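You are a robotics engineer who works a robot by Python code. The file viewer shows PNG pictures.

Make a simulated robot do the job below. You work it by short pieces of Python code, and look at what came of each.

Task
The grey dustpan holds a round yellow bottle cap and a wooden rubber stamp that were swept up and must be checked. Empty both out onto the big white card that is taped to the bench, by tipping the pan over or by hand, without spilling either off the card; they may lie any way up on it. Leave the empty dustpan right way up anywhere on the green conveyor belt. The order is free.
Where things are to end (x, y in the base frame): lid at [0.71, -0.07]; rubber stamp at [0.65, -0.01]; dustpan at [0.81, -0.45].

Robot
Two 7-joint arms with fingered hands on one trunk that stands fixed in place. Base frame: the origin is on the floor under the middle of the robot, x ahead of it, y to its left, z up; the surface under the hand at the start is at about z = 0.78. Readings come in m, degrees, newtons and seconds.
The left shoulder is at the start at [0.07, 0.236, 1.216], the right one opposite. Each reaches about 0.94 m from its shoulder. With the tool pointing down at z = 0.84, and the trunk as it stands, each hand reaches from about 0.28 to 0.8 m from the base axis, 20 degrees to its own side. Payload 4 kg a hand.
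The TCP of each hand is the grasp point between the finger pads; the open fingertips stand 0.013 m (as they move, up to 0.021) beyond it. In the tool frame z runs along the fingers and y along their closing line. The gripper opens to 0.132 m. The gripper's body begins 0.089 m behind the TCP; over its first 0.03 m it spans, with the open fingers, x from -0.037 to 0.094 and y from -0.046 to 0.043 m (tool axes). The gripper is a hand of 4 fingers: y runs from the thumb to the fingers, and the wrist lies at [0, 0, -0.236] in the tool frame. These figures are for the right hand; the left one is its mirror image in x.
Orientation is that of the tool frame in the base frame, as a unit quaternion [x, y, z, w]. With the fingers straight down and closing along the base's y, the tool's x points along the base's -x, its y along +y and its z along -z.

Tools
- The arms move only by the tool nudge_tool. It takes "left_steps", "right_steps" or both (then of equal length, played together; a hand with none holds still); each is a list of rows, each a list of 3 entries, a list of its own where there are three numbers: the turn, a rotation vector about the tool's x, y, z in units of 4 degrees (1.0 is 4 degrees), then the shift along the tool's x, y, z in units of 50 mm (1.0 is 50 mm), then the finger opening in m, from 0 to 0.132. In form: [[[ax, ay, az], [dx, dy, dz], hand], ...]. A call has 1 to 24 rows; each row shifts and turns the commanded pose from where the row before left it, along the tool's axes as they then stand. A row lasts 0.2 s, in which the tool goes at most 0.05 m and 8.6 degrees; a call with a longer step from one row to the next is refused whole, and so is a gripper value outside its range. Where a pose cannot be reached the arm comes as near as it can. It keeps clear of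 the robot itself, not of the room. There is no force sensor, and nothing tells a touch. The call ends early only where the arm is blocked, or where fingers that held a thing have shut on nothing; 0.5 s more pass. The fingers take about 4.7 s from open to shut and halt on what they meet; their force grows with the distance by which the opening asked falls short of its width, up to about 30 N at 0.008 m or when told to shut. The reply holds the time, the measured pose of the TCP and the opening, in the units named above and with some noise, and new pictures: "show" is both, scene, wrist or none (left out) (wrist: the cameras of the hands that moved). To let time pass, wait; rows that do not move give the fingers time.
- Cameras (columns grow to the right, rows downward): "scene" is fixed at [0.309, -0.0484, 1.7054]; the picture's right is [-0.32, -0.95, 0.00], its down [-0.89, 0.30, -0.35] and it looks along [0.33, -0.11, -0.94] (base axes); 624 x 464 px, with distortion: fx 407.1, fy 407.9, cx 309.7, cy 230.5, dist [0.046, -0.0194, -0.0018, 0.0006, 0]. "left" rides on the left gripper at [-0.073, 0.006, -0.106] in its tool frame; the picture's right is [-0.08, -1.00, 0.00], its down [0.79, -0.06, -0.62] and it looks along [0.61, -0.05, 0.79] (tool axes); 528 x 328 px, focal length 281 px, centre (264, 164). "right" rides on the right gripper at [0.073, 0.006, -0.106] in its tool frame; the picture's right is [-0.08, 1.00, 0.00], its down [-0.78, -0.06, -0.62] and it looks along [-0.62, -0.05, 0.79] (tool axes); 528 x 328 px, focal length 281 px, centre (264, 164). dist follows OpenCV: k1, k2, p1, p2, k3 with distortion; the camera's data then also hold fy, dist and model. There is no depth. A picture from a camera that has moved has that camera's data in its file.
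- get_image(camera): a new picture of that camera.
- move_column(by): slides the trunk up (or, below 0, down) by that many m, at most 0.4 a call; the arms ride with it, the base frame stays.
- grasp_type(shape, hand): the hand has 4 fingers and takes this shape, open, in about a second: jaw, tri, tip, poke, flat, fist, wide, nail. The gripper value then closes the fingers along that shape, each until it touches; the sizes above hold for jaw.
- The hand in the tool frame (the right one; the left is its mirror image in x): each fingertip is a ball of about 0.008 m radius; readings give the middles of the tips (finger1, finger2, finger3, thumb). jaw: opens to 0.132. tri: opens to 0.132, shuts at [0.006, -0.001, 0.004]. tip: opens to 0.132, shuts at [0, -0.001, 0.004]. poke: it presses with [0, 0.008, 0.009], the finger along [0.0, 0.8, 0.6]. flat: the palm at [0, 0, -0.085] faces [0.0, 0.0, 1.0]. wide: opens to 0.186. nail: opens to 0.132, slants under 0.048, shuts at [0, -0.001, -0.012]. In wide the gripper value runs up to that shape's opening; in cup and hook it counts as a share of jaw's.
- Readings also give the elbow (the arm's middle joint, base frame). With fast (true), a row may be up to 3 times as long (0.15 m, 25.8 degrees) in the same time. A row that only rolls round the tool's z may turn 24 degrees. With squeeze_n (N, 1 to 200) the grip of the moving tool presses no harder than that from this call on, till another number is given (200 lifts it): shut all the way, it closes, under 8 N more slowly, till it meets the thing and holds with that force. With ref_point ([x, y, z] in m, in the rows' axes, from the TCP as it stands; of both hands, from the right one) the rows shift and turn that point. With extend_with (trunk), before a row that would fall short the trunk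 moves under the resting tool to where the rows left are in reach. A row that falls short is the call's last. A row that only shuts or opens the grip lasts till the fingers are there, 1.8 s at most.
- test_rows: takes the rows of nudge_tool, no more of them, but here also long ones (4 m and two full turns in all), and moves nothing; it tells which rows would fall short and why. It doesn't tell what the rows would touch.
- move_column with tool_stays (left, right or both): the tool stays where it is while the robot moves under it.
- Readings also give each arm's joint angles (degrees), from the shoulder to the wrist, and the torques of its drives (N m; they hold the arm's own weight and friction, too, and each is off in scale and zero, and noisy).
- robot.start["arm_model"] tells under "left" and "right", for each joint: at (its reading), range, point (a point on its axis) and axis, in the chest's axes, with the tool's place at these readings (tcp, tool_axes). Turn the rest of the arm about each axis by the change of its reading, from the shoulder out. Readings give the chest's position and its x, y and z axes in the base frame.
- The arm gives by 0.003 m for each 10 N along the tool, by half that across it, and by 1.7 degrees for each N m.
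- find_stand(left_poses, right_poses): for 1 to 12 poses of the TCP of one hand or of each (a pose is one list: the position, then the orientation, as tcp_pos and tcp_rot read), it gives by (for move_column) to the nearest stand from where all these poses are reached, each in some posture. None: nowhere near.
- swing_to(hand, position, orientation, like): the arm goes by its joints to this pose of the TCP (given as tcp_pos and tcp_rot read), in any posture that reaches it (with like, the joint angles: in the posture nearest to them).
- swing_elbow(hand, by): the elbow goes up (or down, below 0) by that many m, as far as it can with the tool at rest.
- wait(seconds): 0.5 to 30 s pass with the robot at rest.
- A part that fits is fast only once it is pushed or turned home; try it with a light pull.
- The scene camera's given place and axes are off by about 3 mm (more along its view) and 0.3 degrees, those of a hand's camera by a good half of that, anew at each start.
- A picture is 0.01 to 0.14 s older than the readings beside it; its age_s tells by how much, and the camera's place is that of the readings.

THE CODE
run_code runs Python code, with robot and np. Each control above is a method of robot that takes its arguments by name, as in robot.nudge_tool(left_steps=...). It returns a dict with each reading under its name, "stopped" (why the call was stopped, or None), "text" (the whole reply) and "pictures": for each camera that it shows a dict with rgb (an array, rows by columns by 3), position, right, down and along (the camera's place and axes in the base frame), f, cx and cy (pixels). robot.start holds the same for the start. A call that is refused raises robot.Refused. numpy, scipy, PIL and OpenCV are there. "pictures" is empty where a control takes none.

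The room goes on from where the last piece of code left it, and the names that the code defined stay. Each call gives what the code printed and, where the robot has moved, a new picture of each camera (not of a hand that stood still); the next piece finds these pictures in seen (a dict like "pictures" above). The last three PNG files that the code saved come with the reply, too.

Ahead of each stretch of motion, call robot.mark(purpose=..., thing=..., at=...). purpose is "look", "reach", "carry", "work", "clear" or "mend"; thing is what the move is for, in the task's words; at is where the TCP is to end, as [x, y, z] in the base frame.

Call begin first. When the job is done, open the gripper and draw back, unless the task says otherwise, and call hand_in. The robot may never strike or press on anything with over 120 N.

Request:
begin()

```text
The code runs in /workdir/runs/start0.
clock: 0.0
left_tcp_pos: [0.5885, 0.0731, 1.0631]
left_tcp_rot: [0.0, 1.0, 0.001, -0.001]
left_grip_width: 0.1318
left_shape: jaw
left_fingertips: [[-0.0233, 0.0737, 0.0049], [0.0005, 0.0739, 0.0051], [0.0231, 0.0733, 0.0048], [-0.0003, -0.076, 0.0043]]
left_joint angles: [119.8, 11.7, -110.8, 76.2, -83.7, 31.5, -119.1]
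left_joint torques: [20.85, 1.96, 7.87, -4.01, 0.11, -0.27, 0.14]
left_elbow: [0.3781, 0.2774, 1.3786]
right_tcp_pos: [0.4935, -0.456, 1.0731]
right_tcp_rot: [-0.001, 1.0, 0.001, 0.0]
right_grip_width: 0.1318
right_shape: jaw
right_fingertips: [[0.0232, 0.0741, 0.0045], [0.0003, 0.0743, 0.0052], [-0.0222, 0.0739, 0.0048], [-0.0005, -0.0747, 0.0034]]
right_joint angles: [-22.8, 135.2, 15.7, 98.5, -68.0, 38.0, 31.8]
right_joint torques: [9.51, 10.67, 6.24, -4.08, -0.2, -0.02, -0.2]
right_elbow: [0.1949, -0.472, 1.437]
trunk travel left (down, up): [-0.695, 0.245]
chest position: [0.0053, 0.0002, 1.2157]
chest axes: [[1.0, 0.0002, -0.0036], [-0.0002, 1.0, 0.0013], [0.0036, -0.0013, 1.0]]
at 0 s; pictures: scene, right, left
```

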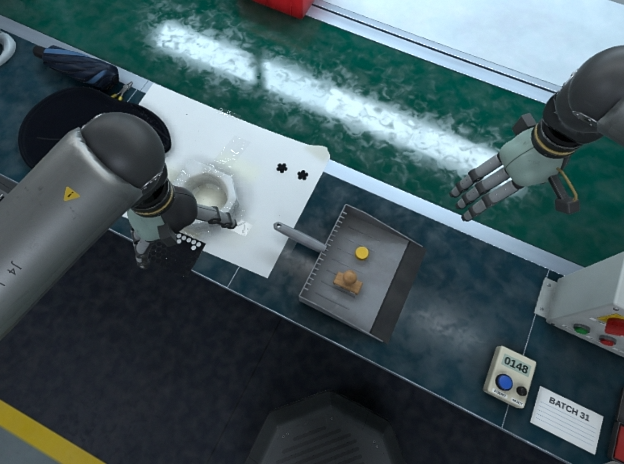

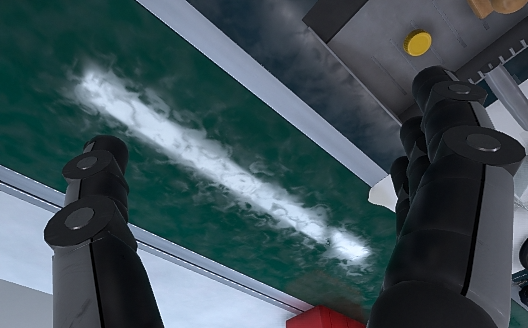

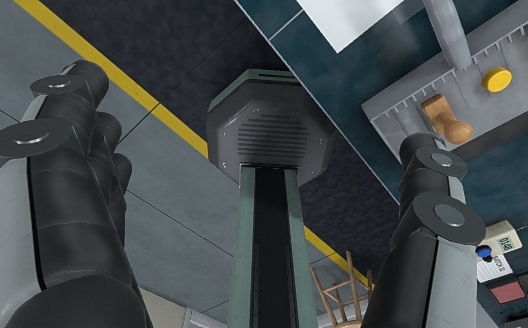

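```python
from PIL import Image
import cv2
S=robot.start
print(S.keys())
for k,p in S['pictures'].items():
    print(k,{a:(b if a!='rgb' else b.shape) for a,b in p.items()})
    Image.fromarray(p['rgb']).save(f'/workdir/runs/start0/s_{k}.png')
print(S['arm_model'])
def up(im,box,s,name):
    I=Image.fromarray(im).crop(box); I=I.resize((I.width*s,I.height*s),Image.BICUBIC); I.save(name)
up(S['pictures']['scene']['rgb'],(0,0,624,464),2,'a.png')
up(S['pictures']['scene']['rgb'],(260,190,440,350),6,'b.png')
up(S['pictures']['left']['rgb'],(340,0,528,180),5,'c.png')
```

```text
dict_keys(['stopped', 'text', 'clock', 'left_tcp_pos', 'left_tcp_rot', 'left_grip_width', 'left_shape', 'left_fingertips', 'left_joint angles', 'left_joint torques', 'left_elbow', 'right_tcp_pos', 'right_tcp_rot', 'right_grip_width', 'right_shape', 'right_fingertips', 'right_joint angles', 'right_joint torques', 'right_elbow', 'trunk travel left (down, up)', 'chest position', 'chest axes', 'pictures', 'arm_model'])
scene {'position': array([ 0.309 , -0.0484,  1.7054]), 'right': array([-0.3181, -0.948 ,  0.    ]), 'down': array([-0.8893,  0.2984, -0.3464]), 'along': array([ 0.3284, -0.1102, -0.9381]), 'f': 407.1, 'cx': 309.7, 'cy': 230.5, 'fy': 407.9, 'dist': array([ 0.046 , -0.0194, -0.0018,  0.0006,  0.    ]), 'model': 'radial', 'age_s': 0.024, 'rgb': (464, 624, 3)}
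right {'position': array([ 0.4201, -0.4509,  1.1808]), 'right': array([0.0768, 0.997 , 0.001 ]), 'down': array([ 0.7859, -0.0611,  0.6153]), 'along': array([ 0.6136, -0.0465, -0.7883]), 'f': 281.4, 'cx': 264.0, 'cy': 164.0, 'age_s': 0.022, 'rgb': (328, 528, 3)}
left {'position': array([0.6631, 0.0793, 1.1687]), 'right': array([ 0.0792, -0.9969, -0.0013]), 'down': array([-0.7843, -0.0631,  0.6172]), 'along': array([-0.6153, -0.0479, -0.7869]), 'f': 281.4, 'cx': 264.0, 'cy': 164.0, 'age_s': 0.028, 'rgb': (328, 528, 3)}
{'left': {'at': [119.82, 11.74, -110.83, 76.24, -83.68, 31.47, -119.11], 'range': [[-66.0, 170.0], [-23.0, 147.0], [-147.0, 147.0], [2.0, 144.0], [-84.0, 84.0], [-115.0, 115.0], [-172.0, 172.0]], 'point': [[0.0656, 0.1639, 0.0003], [0.0656, 0.2371, 0.0002], [0.1539, 0.2584, 0.0512], [0.3708, 0.2793, 0.1637], [0.5438, 0.0568, 0.1552], [0.58, 0.0766, 0.0885], [0.5803, 0.0765, 0.0335]], 'axis': [[0.0, -1.0, 0.0013], [-0.5004, 0.0011, 0.8658], [-0.8477, -0.2041, -0.4896], [0.405, 0.347, -0.8459], [-0.7419, -0.416, -0.5259], [-0.4865, 0.8736, -0.0046], [-0.0062, 0.0019, 1.0]], 'slides': [False, False, False, False, False, False, False], 'tcp': [0.5814, 0.0762, -0.1479], 'tool_axes': [[-1.0, -0.0001, -0.0062], [-0.0001, 1.0, -0.0019], [0.0062, -0.0019, -1.0]]}, 'right': {'at': [-22.82, 135.16, 15.68, 98.52, -68.04, 38.01, 31.84], 'range': [[-66.0, 170.0], [-23.0, 147.0], [-147.0, 147.0], [2.0, 144.0], [-84.0, 84.0], [-115.0, 115.0], [-172.0, 172.0]], 'point': [[0.0656, -0.1607, 0.0007], [0.0656, -0.2339, 0.0008], [0.094, -0.3073, 0.0691], [0.1904, -0.4726, 0.2224], [0.4586, -0.4113, 0.1608], [0.4845, -0.4524, 0.0992], [0.4849, -0.4525, 0.0442]], 'axis': [[0.0, -1.0, 0.0013], [-0.9232, 0.0005, 0.3844], [0.2725, -0.7043, 0.6555], [0.0115, 0.6836, 0.7298], [0.4121, -0.6682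, 0.6194], [0.8492, 0.528, 0.0045], [0.0063, -0.0016, -1.0]], 'slides': [False, False, False, False, False, False, False], 'tcp': [0.486, -0.4528, -0.1372], 'tool_axes': [[-1.0, -0.0004, -0.0063], [-0.0004, 1.0, -0.0016], [0.0063, -0.0016, -1.0]]}}
at 0 s; pictures: a.png, b.png, c.png
```

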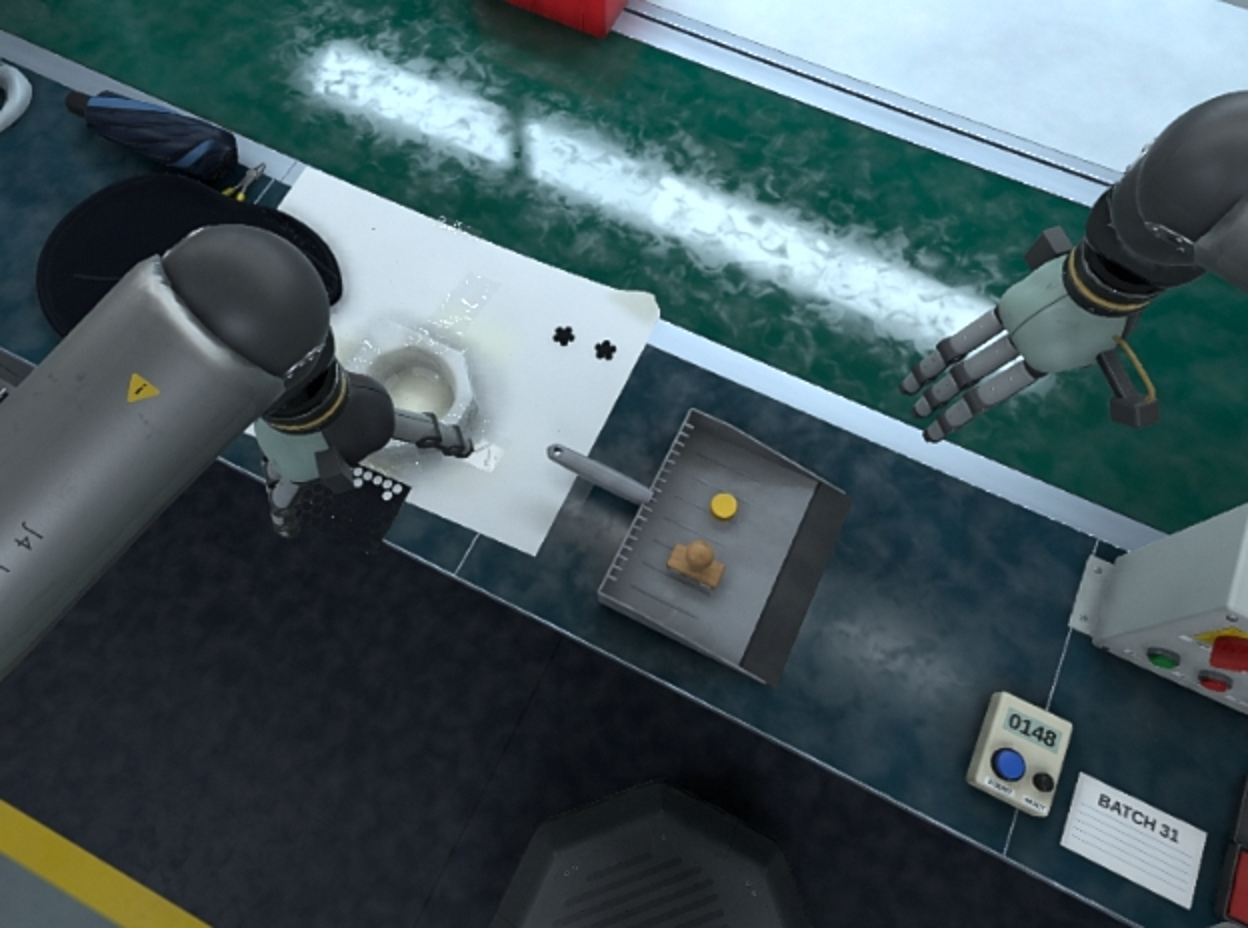

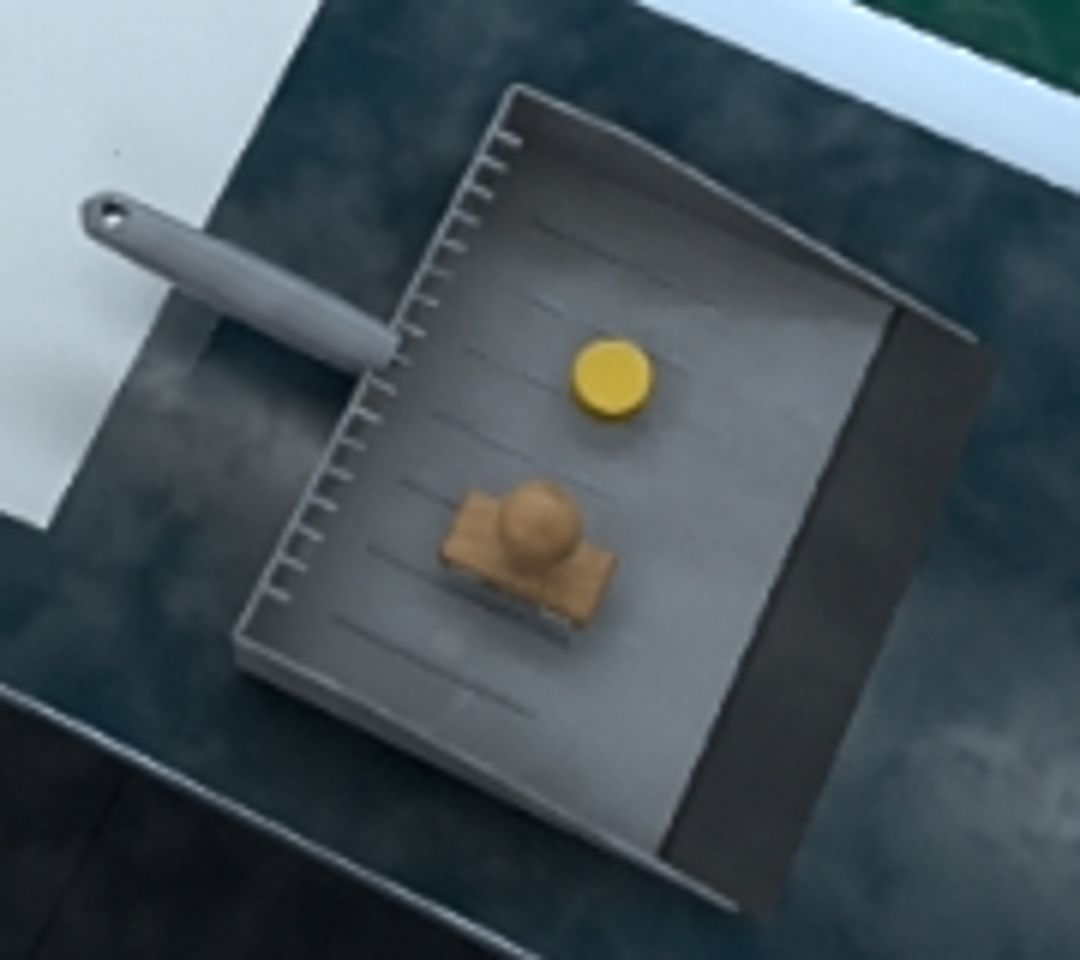

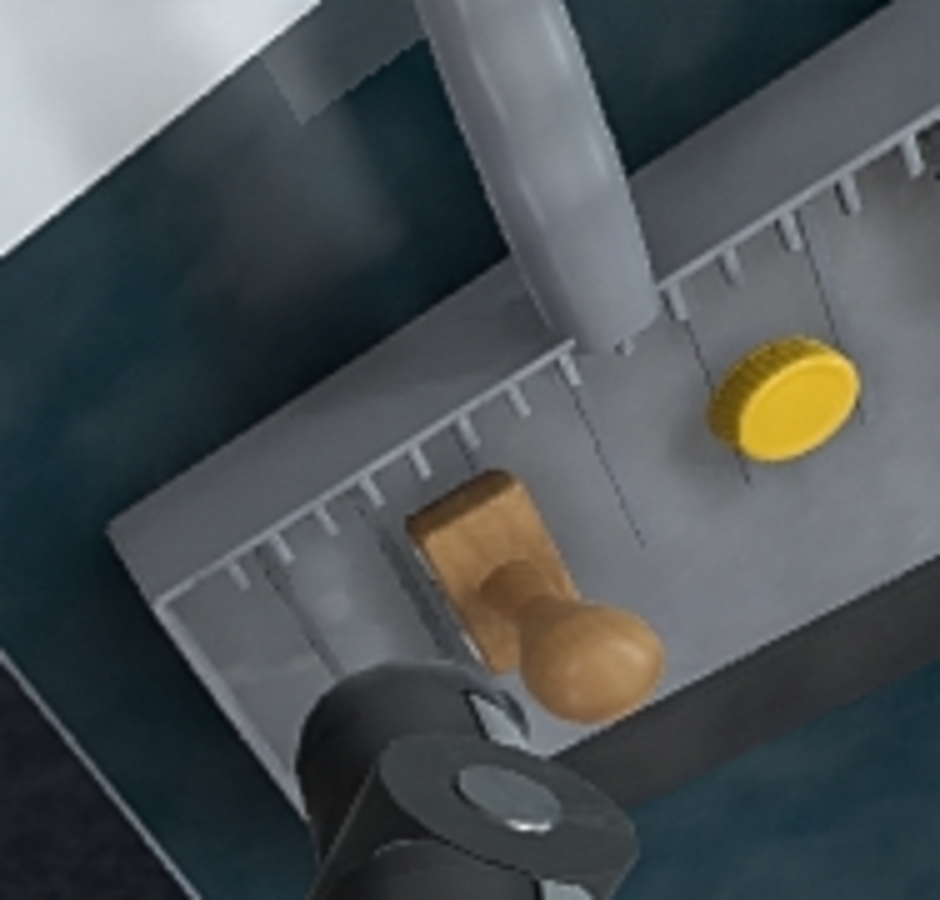

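```python
from scipy.spatial.transform import Rotation as Rot
def ray(p,u,v):
    if 'dist' in p:
        K=np.array([[p['f'],0,p['cx']],[0,p['fy'],p['cy']],[0,0,1]])
        x,y=cv2.undistortPoints(np.array([[[u,v]]],float),K,np.array(p['dist']))[0,0]
    else:
        x=(u-p['cx'])/p['f']; y=(v-p['cy'])/p['f']
    d=x*np.array(p['right'])+y*np.array(p['down'])+np.array(p['along'])
    return np.array(p['position']),d/np.linalg.norm(d)
def onz(p,u,v,z):
    o,d=ray(p,u,v); return o+d*(z-o[2])/d[2]
def proj(p,P):
    q=np.array(P)-p['position']; c=np.array([q@p['right'],q@p['down'],q@p['along']])
    if 'dist' in p:
        K=np.array([[p['f'],0,p['cx']],[0,p['fy'],p['cy']],[0,0,1]])
        return cv2.projectPoints(c[None],np.zeros(3),np.zeros(3),K,np.array(p['dist']))[0].ravel()
    return np.array([p['cx']+p['f']*c[0]/c[2],p['cy']+p['f']*c[1]/c[2]])
def tri(*obs):
    A=np.zeros((3,3));b=np.zeros(3);rs=[]
    for p,u,v in obs:
        o,d=ray(p,u,v);M=np.eye(3)-np.outer(d,d);A+=M;b+=M@o;rs.append((o,M))
    P=np.linalg.solve(A,b)
    return P.round(4),[round(float(np.linalg.norm(M@(P-o))),4) for o,M in rs]
sc,L,R=[S['pictures'][k] for k in('scene','left','right')]
up(sc['rgb'],(110,60,350,290),5,'a.png')
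up(R['rgb'],(290,0,528,220),5,'b.png')
def B(u,v): return (260+(u+.5)/6-.5,190+(v+.5)/6-.5)
def C(u,v): return (340+(u+.5)/5-.5,(v+.5)/5-.5)
print('cap',tri((sc,*B(612,376)),(L,*C(797,409)),(R,418,44)))
print('knob',tri((sc,*B(540,523)),(L,*C(593,660))))
print('corner top',tri((sc,*B(237,637)),(L,*C(160,603))))
print('corner bot',tri((sc,*B(240,668)),(L,*C(107,528))))
print('card corner',tri((sc,*B(47,528)),(L,337,53)))
print('handle root',tri((sc,*B(390,355)),(L,*C(620,335))))
for t in ([.71,-.07,.78],[.65,-.01,.78],[.81,-.45,.78]): print(proj(sc,t))
```

```text
cap (array([ 0.539 , -0.2553,  0.7911]), [0.0013, 0.0009, 0.0007])
knob (array([ 0.4832, -0.1985,  0.8407]), [0.0005, 0.0005])
corner top (array([ 0.4821, -0.0829,  0.8244]), [0.0013, 0.0013])
corner bot (array([ 0.4802, -0.0823,  0.7747]), [0.0012, 0.0012])
card corner (array([ 0.5547, -0.0272,  0.7776]), [0.0004, 0.0004])
handle root (array([ 0.5646, -0.17  ,  0.8273]), [0.0007, 0.0007])
[266.17818021 213.18304574]
[249.22265016 242.51601467]
[393.83543705 137.2173236 ]
at 0 s; pictures: a.png, b.png
```

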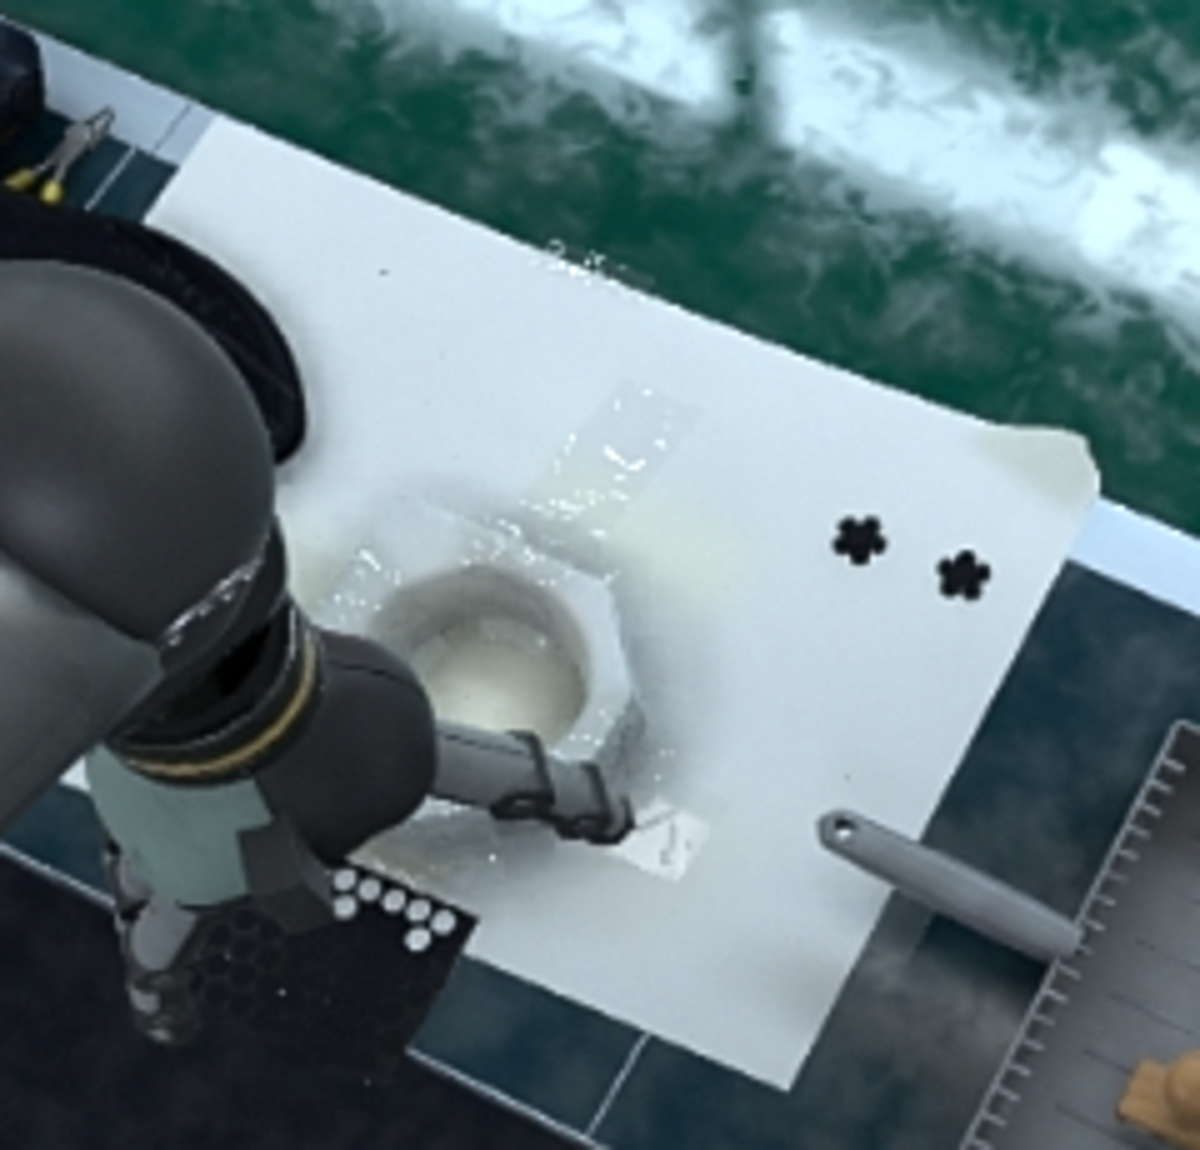

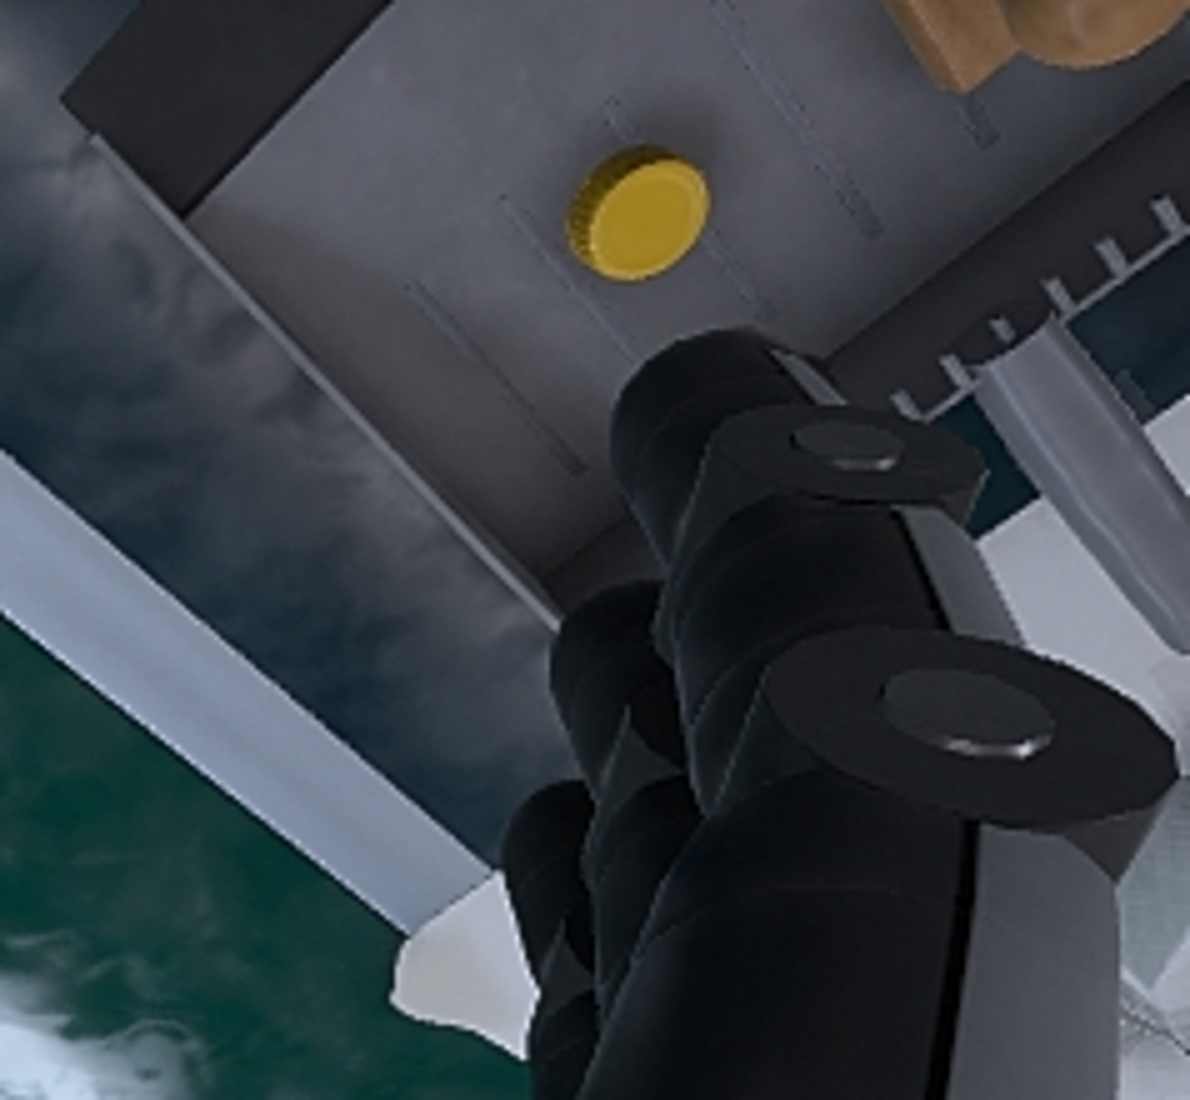

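```python
def topmap(p,z,x0,x1,y0,y1,res=0.001,marks=(),grid=0.05):
    xs=np.arange(x1,x0,-res); ys=np.arange(y1,y0,-res)
    X,Y=np.meshgrid(xs,ys,indexing='ij')
    P=np.stack([X,Y,np.full_like(X,z)],-1).reshape(-1,3)-p['position']
    c=np.stack([P@p['right'],P@p['down'],P@p['along']],-1)
    K=np.array([[p['f'],0,p['cx']],[0,p.get('fy',p['f']),p['cy']],[0,0,1]])
    xn=c[:,0]/c[:,2];yn=c[:,1]/c[:,2]
    if 'dist' in p:
        k1,k2,p1,p2,k3=p['dist'];r2=xn**2+yn**2;f=1+k1*r2+k2*r2**2+k3*r2**3
        xn,yn=xn*f+2*p1*xn*yn+p2*(r2+2*xn**2),yn*f+p1*(r2+2*yn**2)+2*p2*xn*yn
    u=(K[0,0]*xn+K[0,2]);v=K[1,1]*yn+K[1,2]; u[c[:,2]<0]=-100
    im=cv2.remap(p['rgb'],u.reshape(X.shape).astype('f4'),v.reshape(X.shape).astype('f4'),cv2.INTER_CUBIC)
    ov=im.copy()
    for x in np.arange(np.ceil(x0/grid)*grid,x1,grid):
        r=int(round((x1-x)/res)); cv2.line(ov,(0,r),(im.shape[1],r),(255,128,0),1); 
    for y in np.arange(np.ceil(y0/grid)*grid,y1,grid):
        c_=int(round((y1-y)/res)); cv2.line(ov,(c_,0),(c_,im.shape[0]),(255,128,0),1)
    im=cv2.addWeighted(im,.7,ov,.3,0)
    for x in np.arange(np.ceil(x0/grid)*grid,x1,grid):
        cv2.putText(im,f'{x:.2f}',(0,int((x1-x)/res)),0,.4,(255,0,0),1)
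    for y in np.arange(np.ceil(y0/grid)*grid,y1,grid):
        cv2.putText(im,f'{y:.2f}',(int((y1-y)/res),10),0,.4,(255,0,0),1)
    for m in marks: cv2.circle(im,(int(round((y1-m[1])/res)),int(round((x1-m[0])/res))),4,(255,0,255),1)
    return im
T=[(.71,-.07),(.65,-.01),(.81,-.45)]
Image.fromarray(topmap(sc,.777,.25,1.2,-.8,.35,marks=T)).save('a.png')
Image.fromarray(topmap(R,.777,.25,1.2,-.8,.35,marks=T)).save('b.png')
Image.fromarray(topmap(L,.777,.25,1.2,-.8,.35,marks=T)).save('c.png')
```

```text
at 0 s; pictures: a.png, b.png, c.png
```

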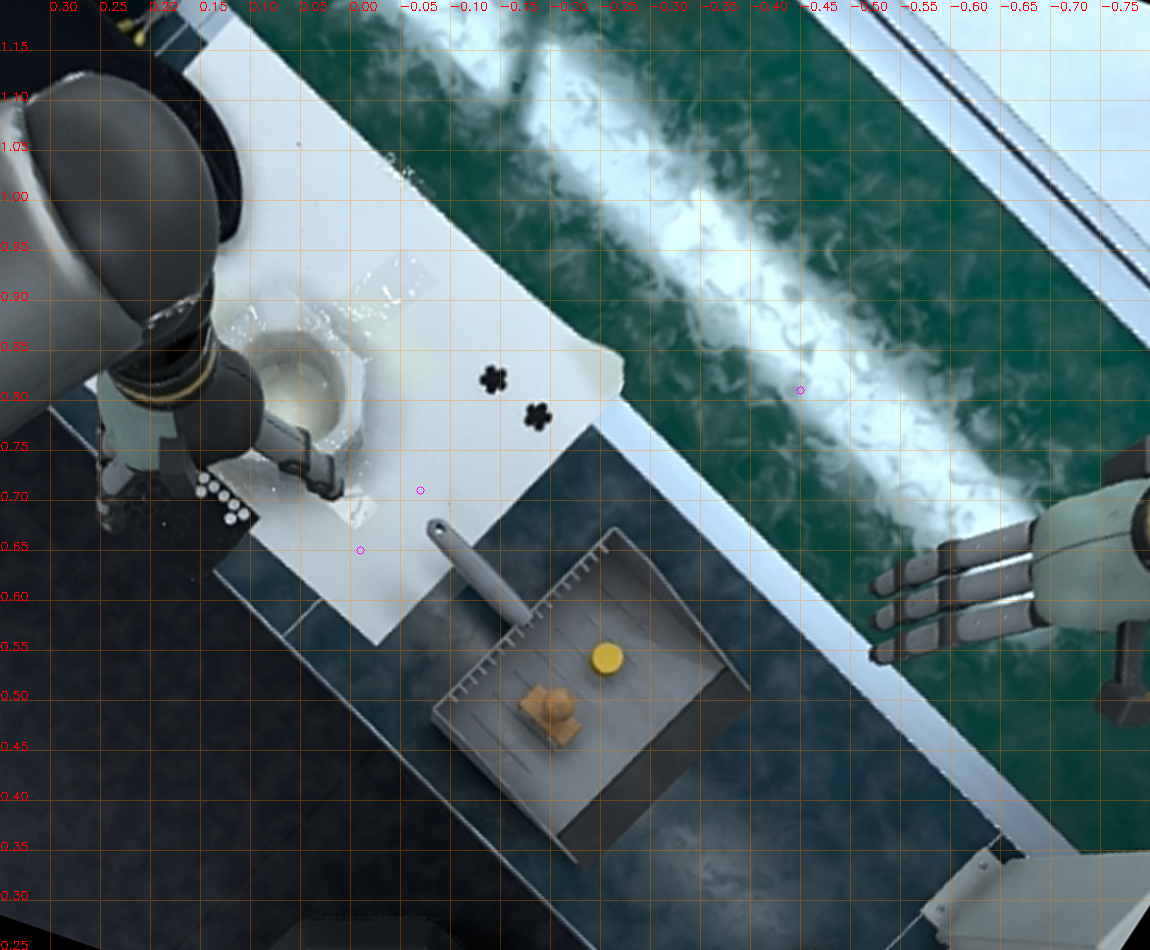

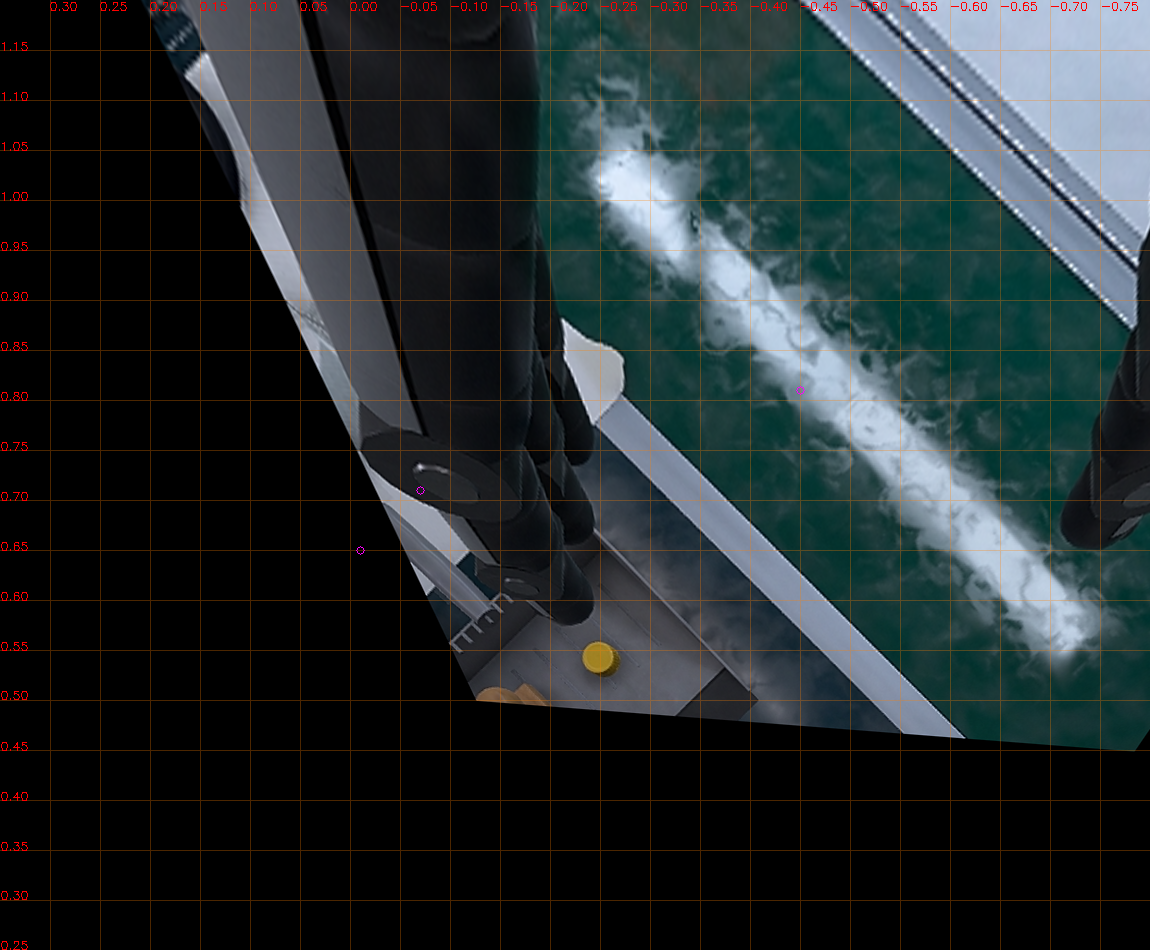

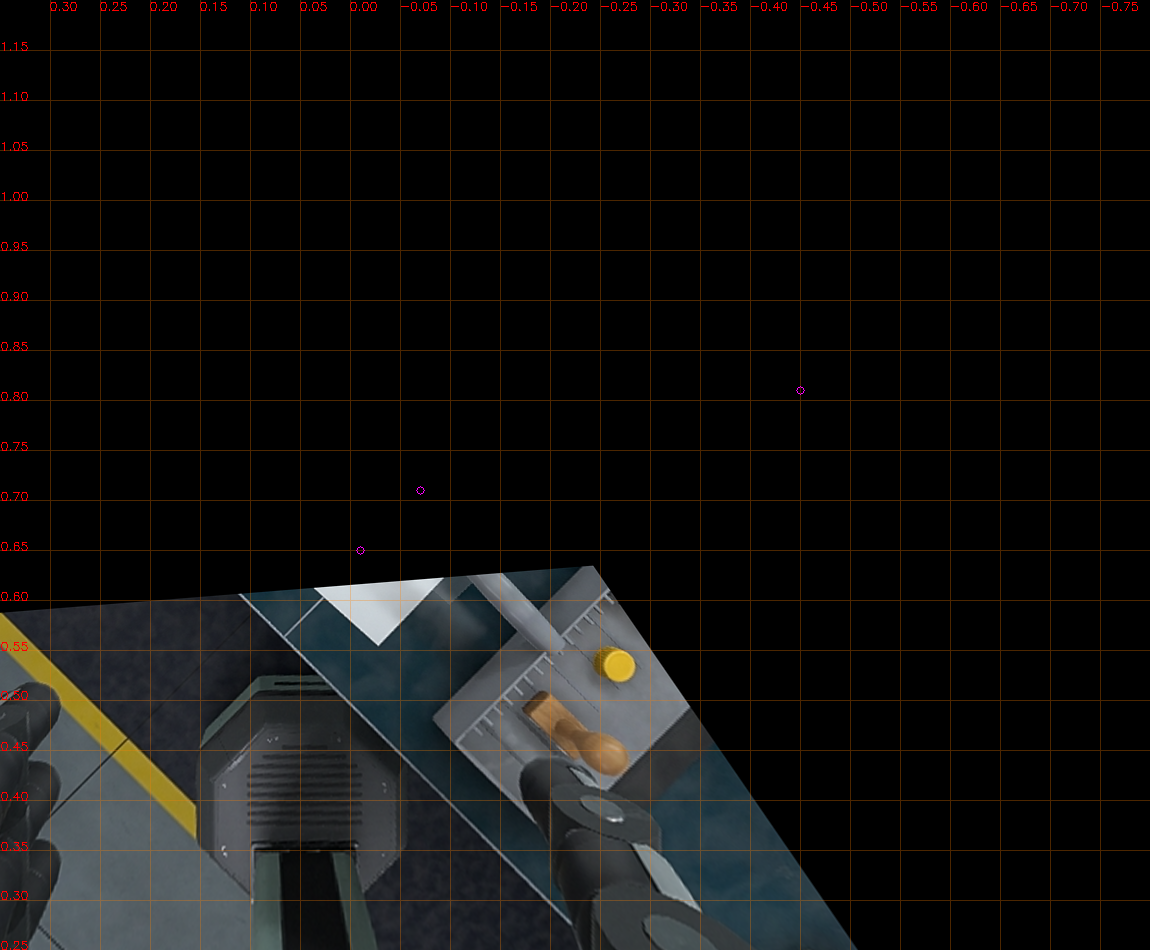

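```python
def D(u,v): return (290+(u+.5)/5-.5,(v+.5)/5-.5)
def plane(p,a,b):
    o,d1=ray(p,*a);o,d2=ray(p,*b);n=np.cross(d1,d2);return o,n/np.linalg.norm(n)
def hit(p,uv,pl):
    o,d=ray(p,*uv);return (o+d*((pl[0]-o)@pl[1])/(d@pl[1])).round(4)
plL=plane(L,C(490,0),C(603,305))
plR=plane(R,D(1022,350),D(1170,570))
for n,uv in dict(root=B(385,350),mid=B(250,283),hole=B(110,215),tip=B(82,202)).items():
    print(n,hit(sc,uv,plL),hit(sc,uv,plR))
for n,uv,z in [('backfar',B(515,88),.8244),('backnear',B(237,637),.8244),('lipfar',B(997,352),.778),('lipnear',B(768,922),.778)]:
    print(n,onz(sc,*uv,z).round(4))
print('lipfar',tri((sc,*B(997,352)),(R,*D(60,98))))
print('lip inner',tri((sc,*B(897,310)),(R,*D(186,216))))
print('card/rail',tri((sc,110+1068/5-.4,60+560/5-.4),(R,*D(497,872))))
print('card/belt',tri((sc,110+1098/5-.4,60+497/5-.4),(R,*D(410,935))))
print('stamp c1',tri((sc,*B(440,553)),(L,*C(418,545))),'c2',tri((sc,*B(470,490)),(L,*C(518,483))), 'c3',tri((sc,*B(617,557)),(R,*D(960,92))))
up(L['rgb'],(400,0,528,160),7,'c.png')
```

```text
root [ 0.5709 -0.1704  0.8122] [ 0.5674 -0.1688  0.8244]
mid [ 0.6083 -0.1284  0.8268] [ 0.6083 -0.1285  0.8267]
hole [ 0.6396 -0.0846  0.858 ] [ 0.6512 -0.0859  0.8282]
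tip [ 0.6429 -0.0759  0.8704] [ 0.6598 -0.0772  0.8281]
backfar [ 0.6531 -0.2528  0.8244]
backnear [ 0.4815 -0.0819  0.8244]
lipfar [ 0.503  -0.4049  0.778 ]
lipnear [ 0.3295 -0.2355  0.778 ]
lipfar (array([ 0.5028, -0.4071,  0.772 ]), [0.0015, 0.0015])
lip inner (array([ 0.5314, -0.3739,  0.7798]), [0.0, 0.0])
card/rail (array([ 0.7769, -0.2421,  0.7753]), [0.0008, 0.0008])
card/belt (array([ 0.8072, -0.2693,  0.7746]), [0.001, 0.001])
stamp c1 (array([ 0.4929, -0.1658,  0.7968]), [0.0001, 0.0001]) c2 (array([ 0.513 , -0.1856,  0.796 ]), [0.0009, 0.0009]) c3 (array([ 0.4813, -0.2215,  0.8433]), [0.0192, 0.0192])
at 0 s; pictures: c.png
```

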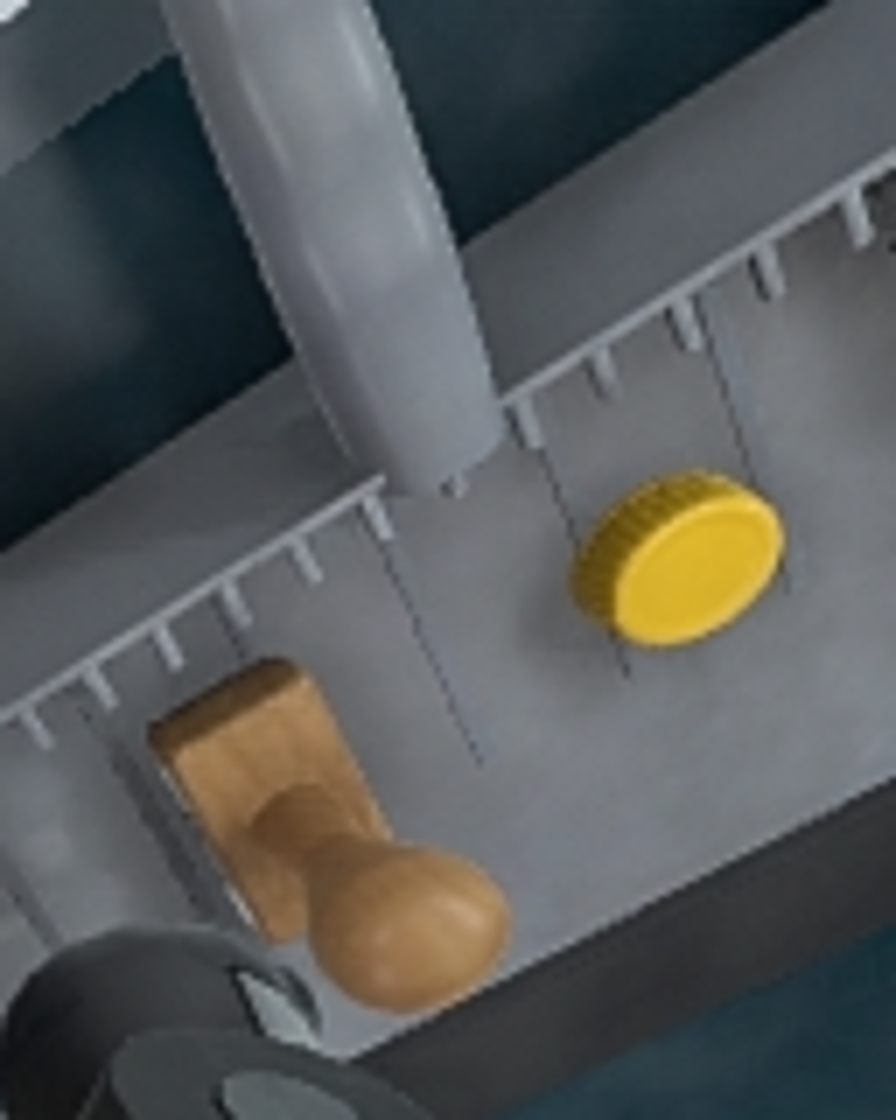

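```python
from scipy.spatial.transform import Slerp
from scipy.interpolate import PchipInterpolator
last=dict(S)
R0=Rot.from_quat([0,1,0,0])
def ori(psi,tilt=0,tdir=0):
    # psi: yaw about base z; tilt: fingers lean out toward azimuth tdir
    a=np.radians(tdir); ax=np.array([np.sin(a),-np.cos(a),0])
    return Rot.from_rotvec(ax*np.radians(tilt))*Rot.from_euler('z',psi,degrees=True)*R0
def pose(h): return np.array(last[h+'_tcp_pos'],float),Rot.from_quat(last[h+'_tcp_rot'])
def torows(p,r,seq):
    rows=[]
    for P,Q,g in seq:
        P=np.array(P,float)
        rows.append([(np.degrees((r.inv()*Q).as_rotvec())/4).tolist(),(r.inv().apply(P-p)/.05).tolist(),float(g)]);p,r=P,Q
    return rows
def chaikin(pts,rad):
    pts=[np.array(q,float) for q in pts];out=[pts[0]]
    for a,b,c in zip(pts,pts[1:],pts[2:]):
        l1=np.linalg.norm(b-a);l2=np.linalg.norm(c-b)
        s=b+(a-b)*min(rad/l1,.5);e=b+(c-b)*min(rad/l2,.5)
        out+= [(1-t)**2*s+2*t*(1-t)*b+t*t*e for t in np.linspace(0,1,12)]
    out.append(pts[-1]);return np.array(out)
def path(h,wps,Q,g,n,rad=.05,rot=(0,1),start=None):
    p,r=start or pose(h)
    c=chaikin([p]+list(wps),rad);s=np.r_[0,np.cumsum(np.linalg.norm(np.diff(c,axis=0),axis=1)+1e-9)]
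    t=(np.arange(n)+.5)/n; v=np.minimum(1,np.minimum(t,1-t)/.28); u=np.cumsum(v)/v.sum()
    sl=Slerp([0,1],Rot.concatenate([r,Q]));seq=[]
    for k,x in enumerate(u):
        P=[np.interp(x*s[-1],s,c[:,i]) for i in range(3)]
        seq.append((P,sl(float(np.clip((x-rot[0])/(rot[1]-rot[0]),0,1))),g(x) if callable(g) else g))
    rows=torows(p,r,seq)
    print('max step mm',round(max(np.linalg.norm(a[1]) for a in rows)*50,1),'deg',round(max(np.linalg.norm(a[0]) for a in rows)*4,1))
    return rows
def rep(h):
    p,r=pose(h)
    print('t',last['clock'],'stopped',last['stopped'],'pos',p,'rot',np.degrees((r*R0.inv()).as_rotvec()).round(1),'w',last[h+'_grip_width'])
    print(' tips',last[h+'_fingertips'],'\n q',last[h+'_joint angles'],'tau',last[h+'_joint torques'],'elbow',last[h+'_elbow'])
def go(h,rows,**k):
    global last
    last=robot.nudge_tool(**{h+'_steps':rows},**k);rep(h);return last
def test(h,seq):
    print(robot.test_rows(**{h+'_steps':torows(*pose(h),seq)})['text'])
test('left',[([.483,-.1985,.93],ori(0),.06),([.483,-.1985,.845],ori(0),.06),([.483,-.1985,.94],ori(0),.06),([.65,-.01,.94],ori(0),.06),([.65,-.01,.843],ori(0),.06),([.65,-.01,.94],ori(0),.06),([.5,.3,1.05],ori(0),.06)])
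test('right',[([.539,-.255,.88],ori(0),.06),([.539,-.255,.797],ori(0),.06),([.539,-.255,.9],ori(0),.06),([.71,-.07,.9],ori(0),.06),([.71,-.07,.795],ori(0),.06),([.71,-.07,.9],ori(0),.06),([.6,-.135,.9],ori(45),.06),([.6,-.135,.825],ori(45),.06),([.6,-.135,.89],ori(45),.06),([.735,-.375,.89],ori(135),.06),([.735,-.375,.825],ori(135),.06)])
```

```text
left hand would fall short: row 2 (row 2: joint 2, 5 at its end (1 is at the shoulder); short by 0.022 m and 0.0 degrees; another posture of the arm reaches the last pose; with extend_with the robot looks for a place from which the rows are in reach)
left fingertips at the last pose, as now bent (base frame): [[0.522, 0.375, 1.045], [0.499, 0.375, 1.045], [0.476, 0.375, 1.045], [0.499, 0.225, 1.046]]
right hand would fall short: row 2, 3, 4, 5, 6, 7, 8, 9, 10, 11 (row 2: joint 1, 2 at its end (1 is at the shoulder); short by 0.047 m and 0.0 degrees; another posture of the arm reaches the last pose; with extend_with the robot looks for a place from which the rows are in reach)
right fingertips at the last pose, as now bent (base frame): [[0.698, -0.443, 0.821], [0.682, -0.427, 0.821], [0.666, -0.41, 0.821], [0.787, -0.321, 0.822]]
at 0 s; pictures: scene
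```

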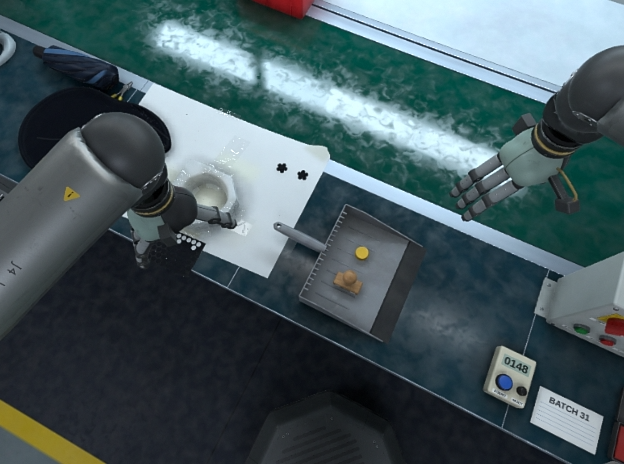

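```python
from scipy.optimize import least_squares
AM=S['arm_model'];CH=np.array(S['chest position']);CA=np.array(S['chest axes']).T
def fk(h,q,dz=0):
    m=AM[h];Rr=np.eye(3);t=np.zeros(3);pts=[]
    for i in range(7):
        a=np.array(m['axis'][i]);a=a/np.linalg.norm(a);p=np.array(m['point'][i])
        pts.append(Rr@p+t)
        Ri=Rot.from_rotvec(a*np.radians(q[i]-m['at'][i])).as_matrix()
        t=t+Rr@(p-Ri@p);Rr=Rr@Ri
    c=CH+[0,0,dz]
    return c+CA@(Rr@m['tcp']+t),Rot.from_matrix(CA@Rr@np.array(m['tool_axes']).T),[c+CA@p for p in pts]
def ik(h,P,Q,q0,dz=0,marg=8):
    rg=np.array(AM[h]['range']);q0=np.clip(q0,rg[:,0]+.01,rg[:,1]-.01)
    def f(q):
        p,r,_=fk(h,q,dz)
        return np.r_[(p-P)*1000,np.degrees((r*Q.inv()).as_rotvec())*3,(q-q0)*.02,.1*np.maximum(0,marg-np.minimum(q-rg[:,0],rg[:,1]-q))]
    s=least_squares(f,q0,bounds=(rg[:,0],rg[:,1]));return s.x,np.linalg.norm(s.fun[:6])
def chain(h,seq,dz,q=None,dz0=None):
    q=np.array(last[h+'_joint angles']) if q is None else q
    p,r,_=fk(h,q,dz)
    for P,Q in seq:
        sl=Slerp([0,1],Rot.concatenate([r,Q]))
        for t in (.33,.66,1): q,e=ik(h,p+(np.array(P)-p)*t,sl(t),q,dz)
        p,r=np.array(P),Q
        print(' ',P,q.round(0),'err',round(e,1),'elbow',fk(h,q,dz)[2][3].round(2))
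print(fk('left',S['left_joint angles'])[0],fk('right',S['right_joint angles'])[0])
LS=[([.483,-.1985,.93],ori(0)),([.483,-.1985,.845],ori(0)),([.65,-.01,.93],ori(0)),([.65,-.01,.843],ori(0)),([.5,.25,1.0],ori(0))]
RS=[([.539,-.255,.88],ori(0)),([.539,-.255,.797],ori(0)),([.71,-.07,.89],ori(0)),([.71,-.07,.795],ori(0)),([.6,-.135,.89],ori(45)),([.6,-.135,.825],ori(45)),([.735,-.375,.88],ori(135)),([.735,-.375,.825],ori(135))]
for dz in(-.1,-.15,-.2):
    print(dz,'L');chain('left',LS,dz);print('R');chain('right',RS,dz)
print(robot.find_stand(left_poses=[list(P)+Q.as_quat().tolist() for P,Q in LS])['text'])
print(robot.find_stand(right_poses=[list(P)+Q.as_quat().tolist() for P,Q in RS])['text'])
```

```text
[0.58601756 0.0763117  1.06580414] [ 0.49135858 -0.45220547  1.07660224]
-0.1 L
  [0.483, -0.1985, 0.93] [ 118.  -23. -105.   60.  -78.   35.  -96.] err 5.3 elbow [0.35 0.07 1.25]
  [0.483, -0.1985, 0.845] [ 102.  -23.  -99.   57.  -83.   17. -100.] err 3.8 elbow [0.37 0.07 1.17]
  [0.65, -0.01, 0.93] [ 115.  -14. -133.   44.  -73.   52. -124.] err 0.0 elbow [0.38 0.13 1.24]
  [0.65, -0.01, 0.843] [ 107.  -11. -129.   48.  -68.   41. -119.] err 0.0 elbow [0.4  0.15 1.2 ]
  [0.5, 0.25, 1.0] [ 142.   37. -129.  106.  -76.   37. -121.] err 0.0 elbow [0.27 0.43 1.33]
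R
  [0.539, -0.255, 0.88] [-54. 142.  50. 102. -69.  24.  59.] err 0.0 elbow [ 0.32 -0.43  1.27]
  [0.539, -0.255, 0.797] [-62. 144.  46. 102. -60.  17.  61.] err 0.0 elbow [ 0.34 -0.42  1.23]
  [0.71, -0.07, 0.89] [-66. 147.  63.  91. -48.  14.  63.] err 100.3 elbow [ 0.36 -0.4   1.23]
  [0.71, -0.07, 0.795] [-66. 147.  49.  95. -33.  10.  66.] err 118.8 elbow [ 0.36 -0.4   1.22]
  [0.6, -0.135, 0.89] [-66. 147.  69.  95. -70.  17.  18.] err 35.6 elbow [ 0.36 -0.4   1.23]
  [0.6, -0.135, 0.825] [-66. 147.  58.  99. -57.  14.  21.] err 42.6 elbow [ 0.36 -0.4   1.23]
  [0.735, -0.375, 0.88] [ -66.  147.   47.   59.  -61.   29. -105.] err 42.5 elbow [ 0.36 -0.4   1.22]
  [0.735, -0.375, 0.825] [-66. 147.  37.  65. -47.  30. -96.] err 46.7 elbow [ 0.36 -0.41  1.22]
-0.15 L
  [0.483, -0.1985, 0.93] [ 130.  -23. -114.   64.  -65.   50.  -89.] err 7.4 elbow [0.31 0.08 1.26]
  [0.483, -0.1985, 0.845] [ 111.  -23. -102.   59.  -81.   27.  -98.] err 4.3 elbow [0.36 0.07 1.17]
  [0.65, -0.01, 0.93] [ 122.  -17. -142.   43.  -69.   64. -122.] err 0.1 elbow [0.36 0.12 1.22]
  [0.65, -0.01, 0.843] [ 114.  -12. -134.   49.  -66.   49. -117.] err 0.0 elbow [0.39 0.14 1.18]
  [0.5, 0.25, 1.0] [ 149.   33. -134.  102.  -76.   45. -124.] err 0.0 elbow [0.24 0.41 1.32]
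R
  [0.539, -0.255, 0.88] [-50. 143.  52. 100. -74.  28.  57.] err 0.0 elbow [ 0.31 -0.42  1.24]
  [0.539, -0.255, 0.797] [-60. 141.  53. 102. -68.  19.  59.] err 0.0 elbow [ 0.33 -0.43  1.19]
  [0.71, -0.07, 0.89] [-66. 147.  70.  88. -56.  15.  61.] err 97.3 elbow [ 0.36 -0.4   1.18]
  [0.71, -0.07, 0.795] [-66. 147.  56.  93. -41.  12.  65.] err 106.8 elbow [ 0.36 -0.4   1.17]
  [0.6, -0.135, 0.89] [-66. 147.  77.  93. -79.  18.  16.] err 35.0 elbow [ 0.36 -0.4   1.18]
  [0.6, -0.135, 0.825] [-66. 147.  66.  96. -67.  17.  19.] err 36.5 elbow [ 0.36 -0.4   1.18]
  [0.735, -0.375, 0.88] [ -66.  147.   57.   54.  -73.   25. -113.] err 43.3 elbow [ 0.36 -0.4   1.17]
  [0.735, -0.375, 0.825] [ -66.  147.   46.   59.  -60.   29. -105.] err 42.6 elbow [ 0.36 -0.4   1.17]
-0.2 L
  [0.483, -0.1985, 0.93] [ 142.  -23. -124.   68.  -45.   63.  -76.] err 9.4 elbow [0.28 0.08 1.25]
  [0.483, -0.1985, 0.845] [ 121.  -23. -107.   61.  -76.   39.  -95.] err 5.9 elbow [0.34 0.07 1.17]
  [0.65, -0.01, 0.93] [ 127.  -18. -147.   44.  -64.   72. -119.] err 3.7 elbow [0.35 0.11 1.19]
  [0.65, -0.01, 0.843] [ 119.  -14. -138.   47.  -67.   57. -119.] err 0.0 elbow [0.37 0.13 1.16]
  [0.5, 0.25, 1.0] [ 156.   27. -139.   97.  -76.   53. -129.] err 0.0 elbow [0.22 0.38 1.3 ]
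R
  [0.539, -0.255, 0.88] [-44. 145.  52.  98. -77.  34.  54.] err 0.0 elbow [ 0.29 -0.41  1.22]
  [0.539, -0.255, 0.797] [-57. 140.  58. 101. -76.  22.  57.] err 0.0 elbow [ 0.32 -0.44  1.16]
  [0.71, -0.07, 0.89] [-66. 147.  77.  86. -63.  16.  59.] err 98.1 elbow [ 0.36 -0.4   1.14]
  [0.71, -0.07, 0.795] [-66. 147.  64.  90. -49.  14.  63.] err 99.8 elbow [ 0.36 -0.4   1.13]
  [0.6, -0.135, 0.89] [-64. 147.  81.  91. -84.  21.  14.] err 38.6 elbow [ 0.35 -0.4   1.15]
  [0.6, -0.135, 0.825] [-66. 147.  75.  93. -76.  18.  17.] err 34.8 elbow [ 0.36 -0.4   1.13]
  [0.735, -0.375, 0.88] [ -66.  147.   68.   49.  -83.   19. -119.] err 47.4 elbow [ 0.36 -0.4   1.13]
  [0.735, -0.375, 0.825] [ -66.  147.   56.   54.  -72.   26. -112.] err 43.0 elbow [ 0.36 -0.4   1.12]
by: None
by: None
at 0 s; pictures: scene
```

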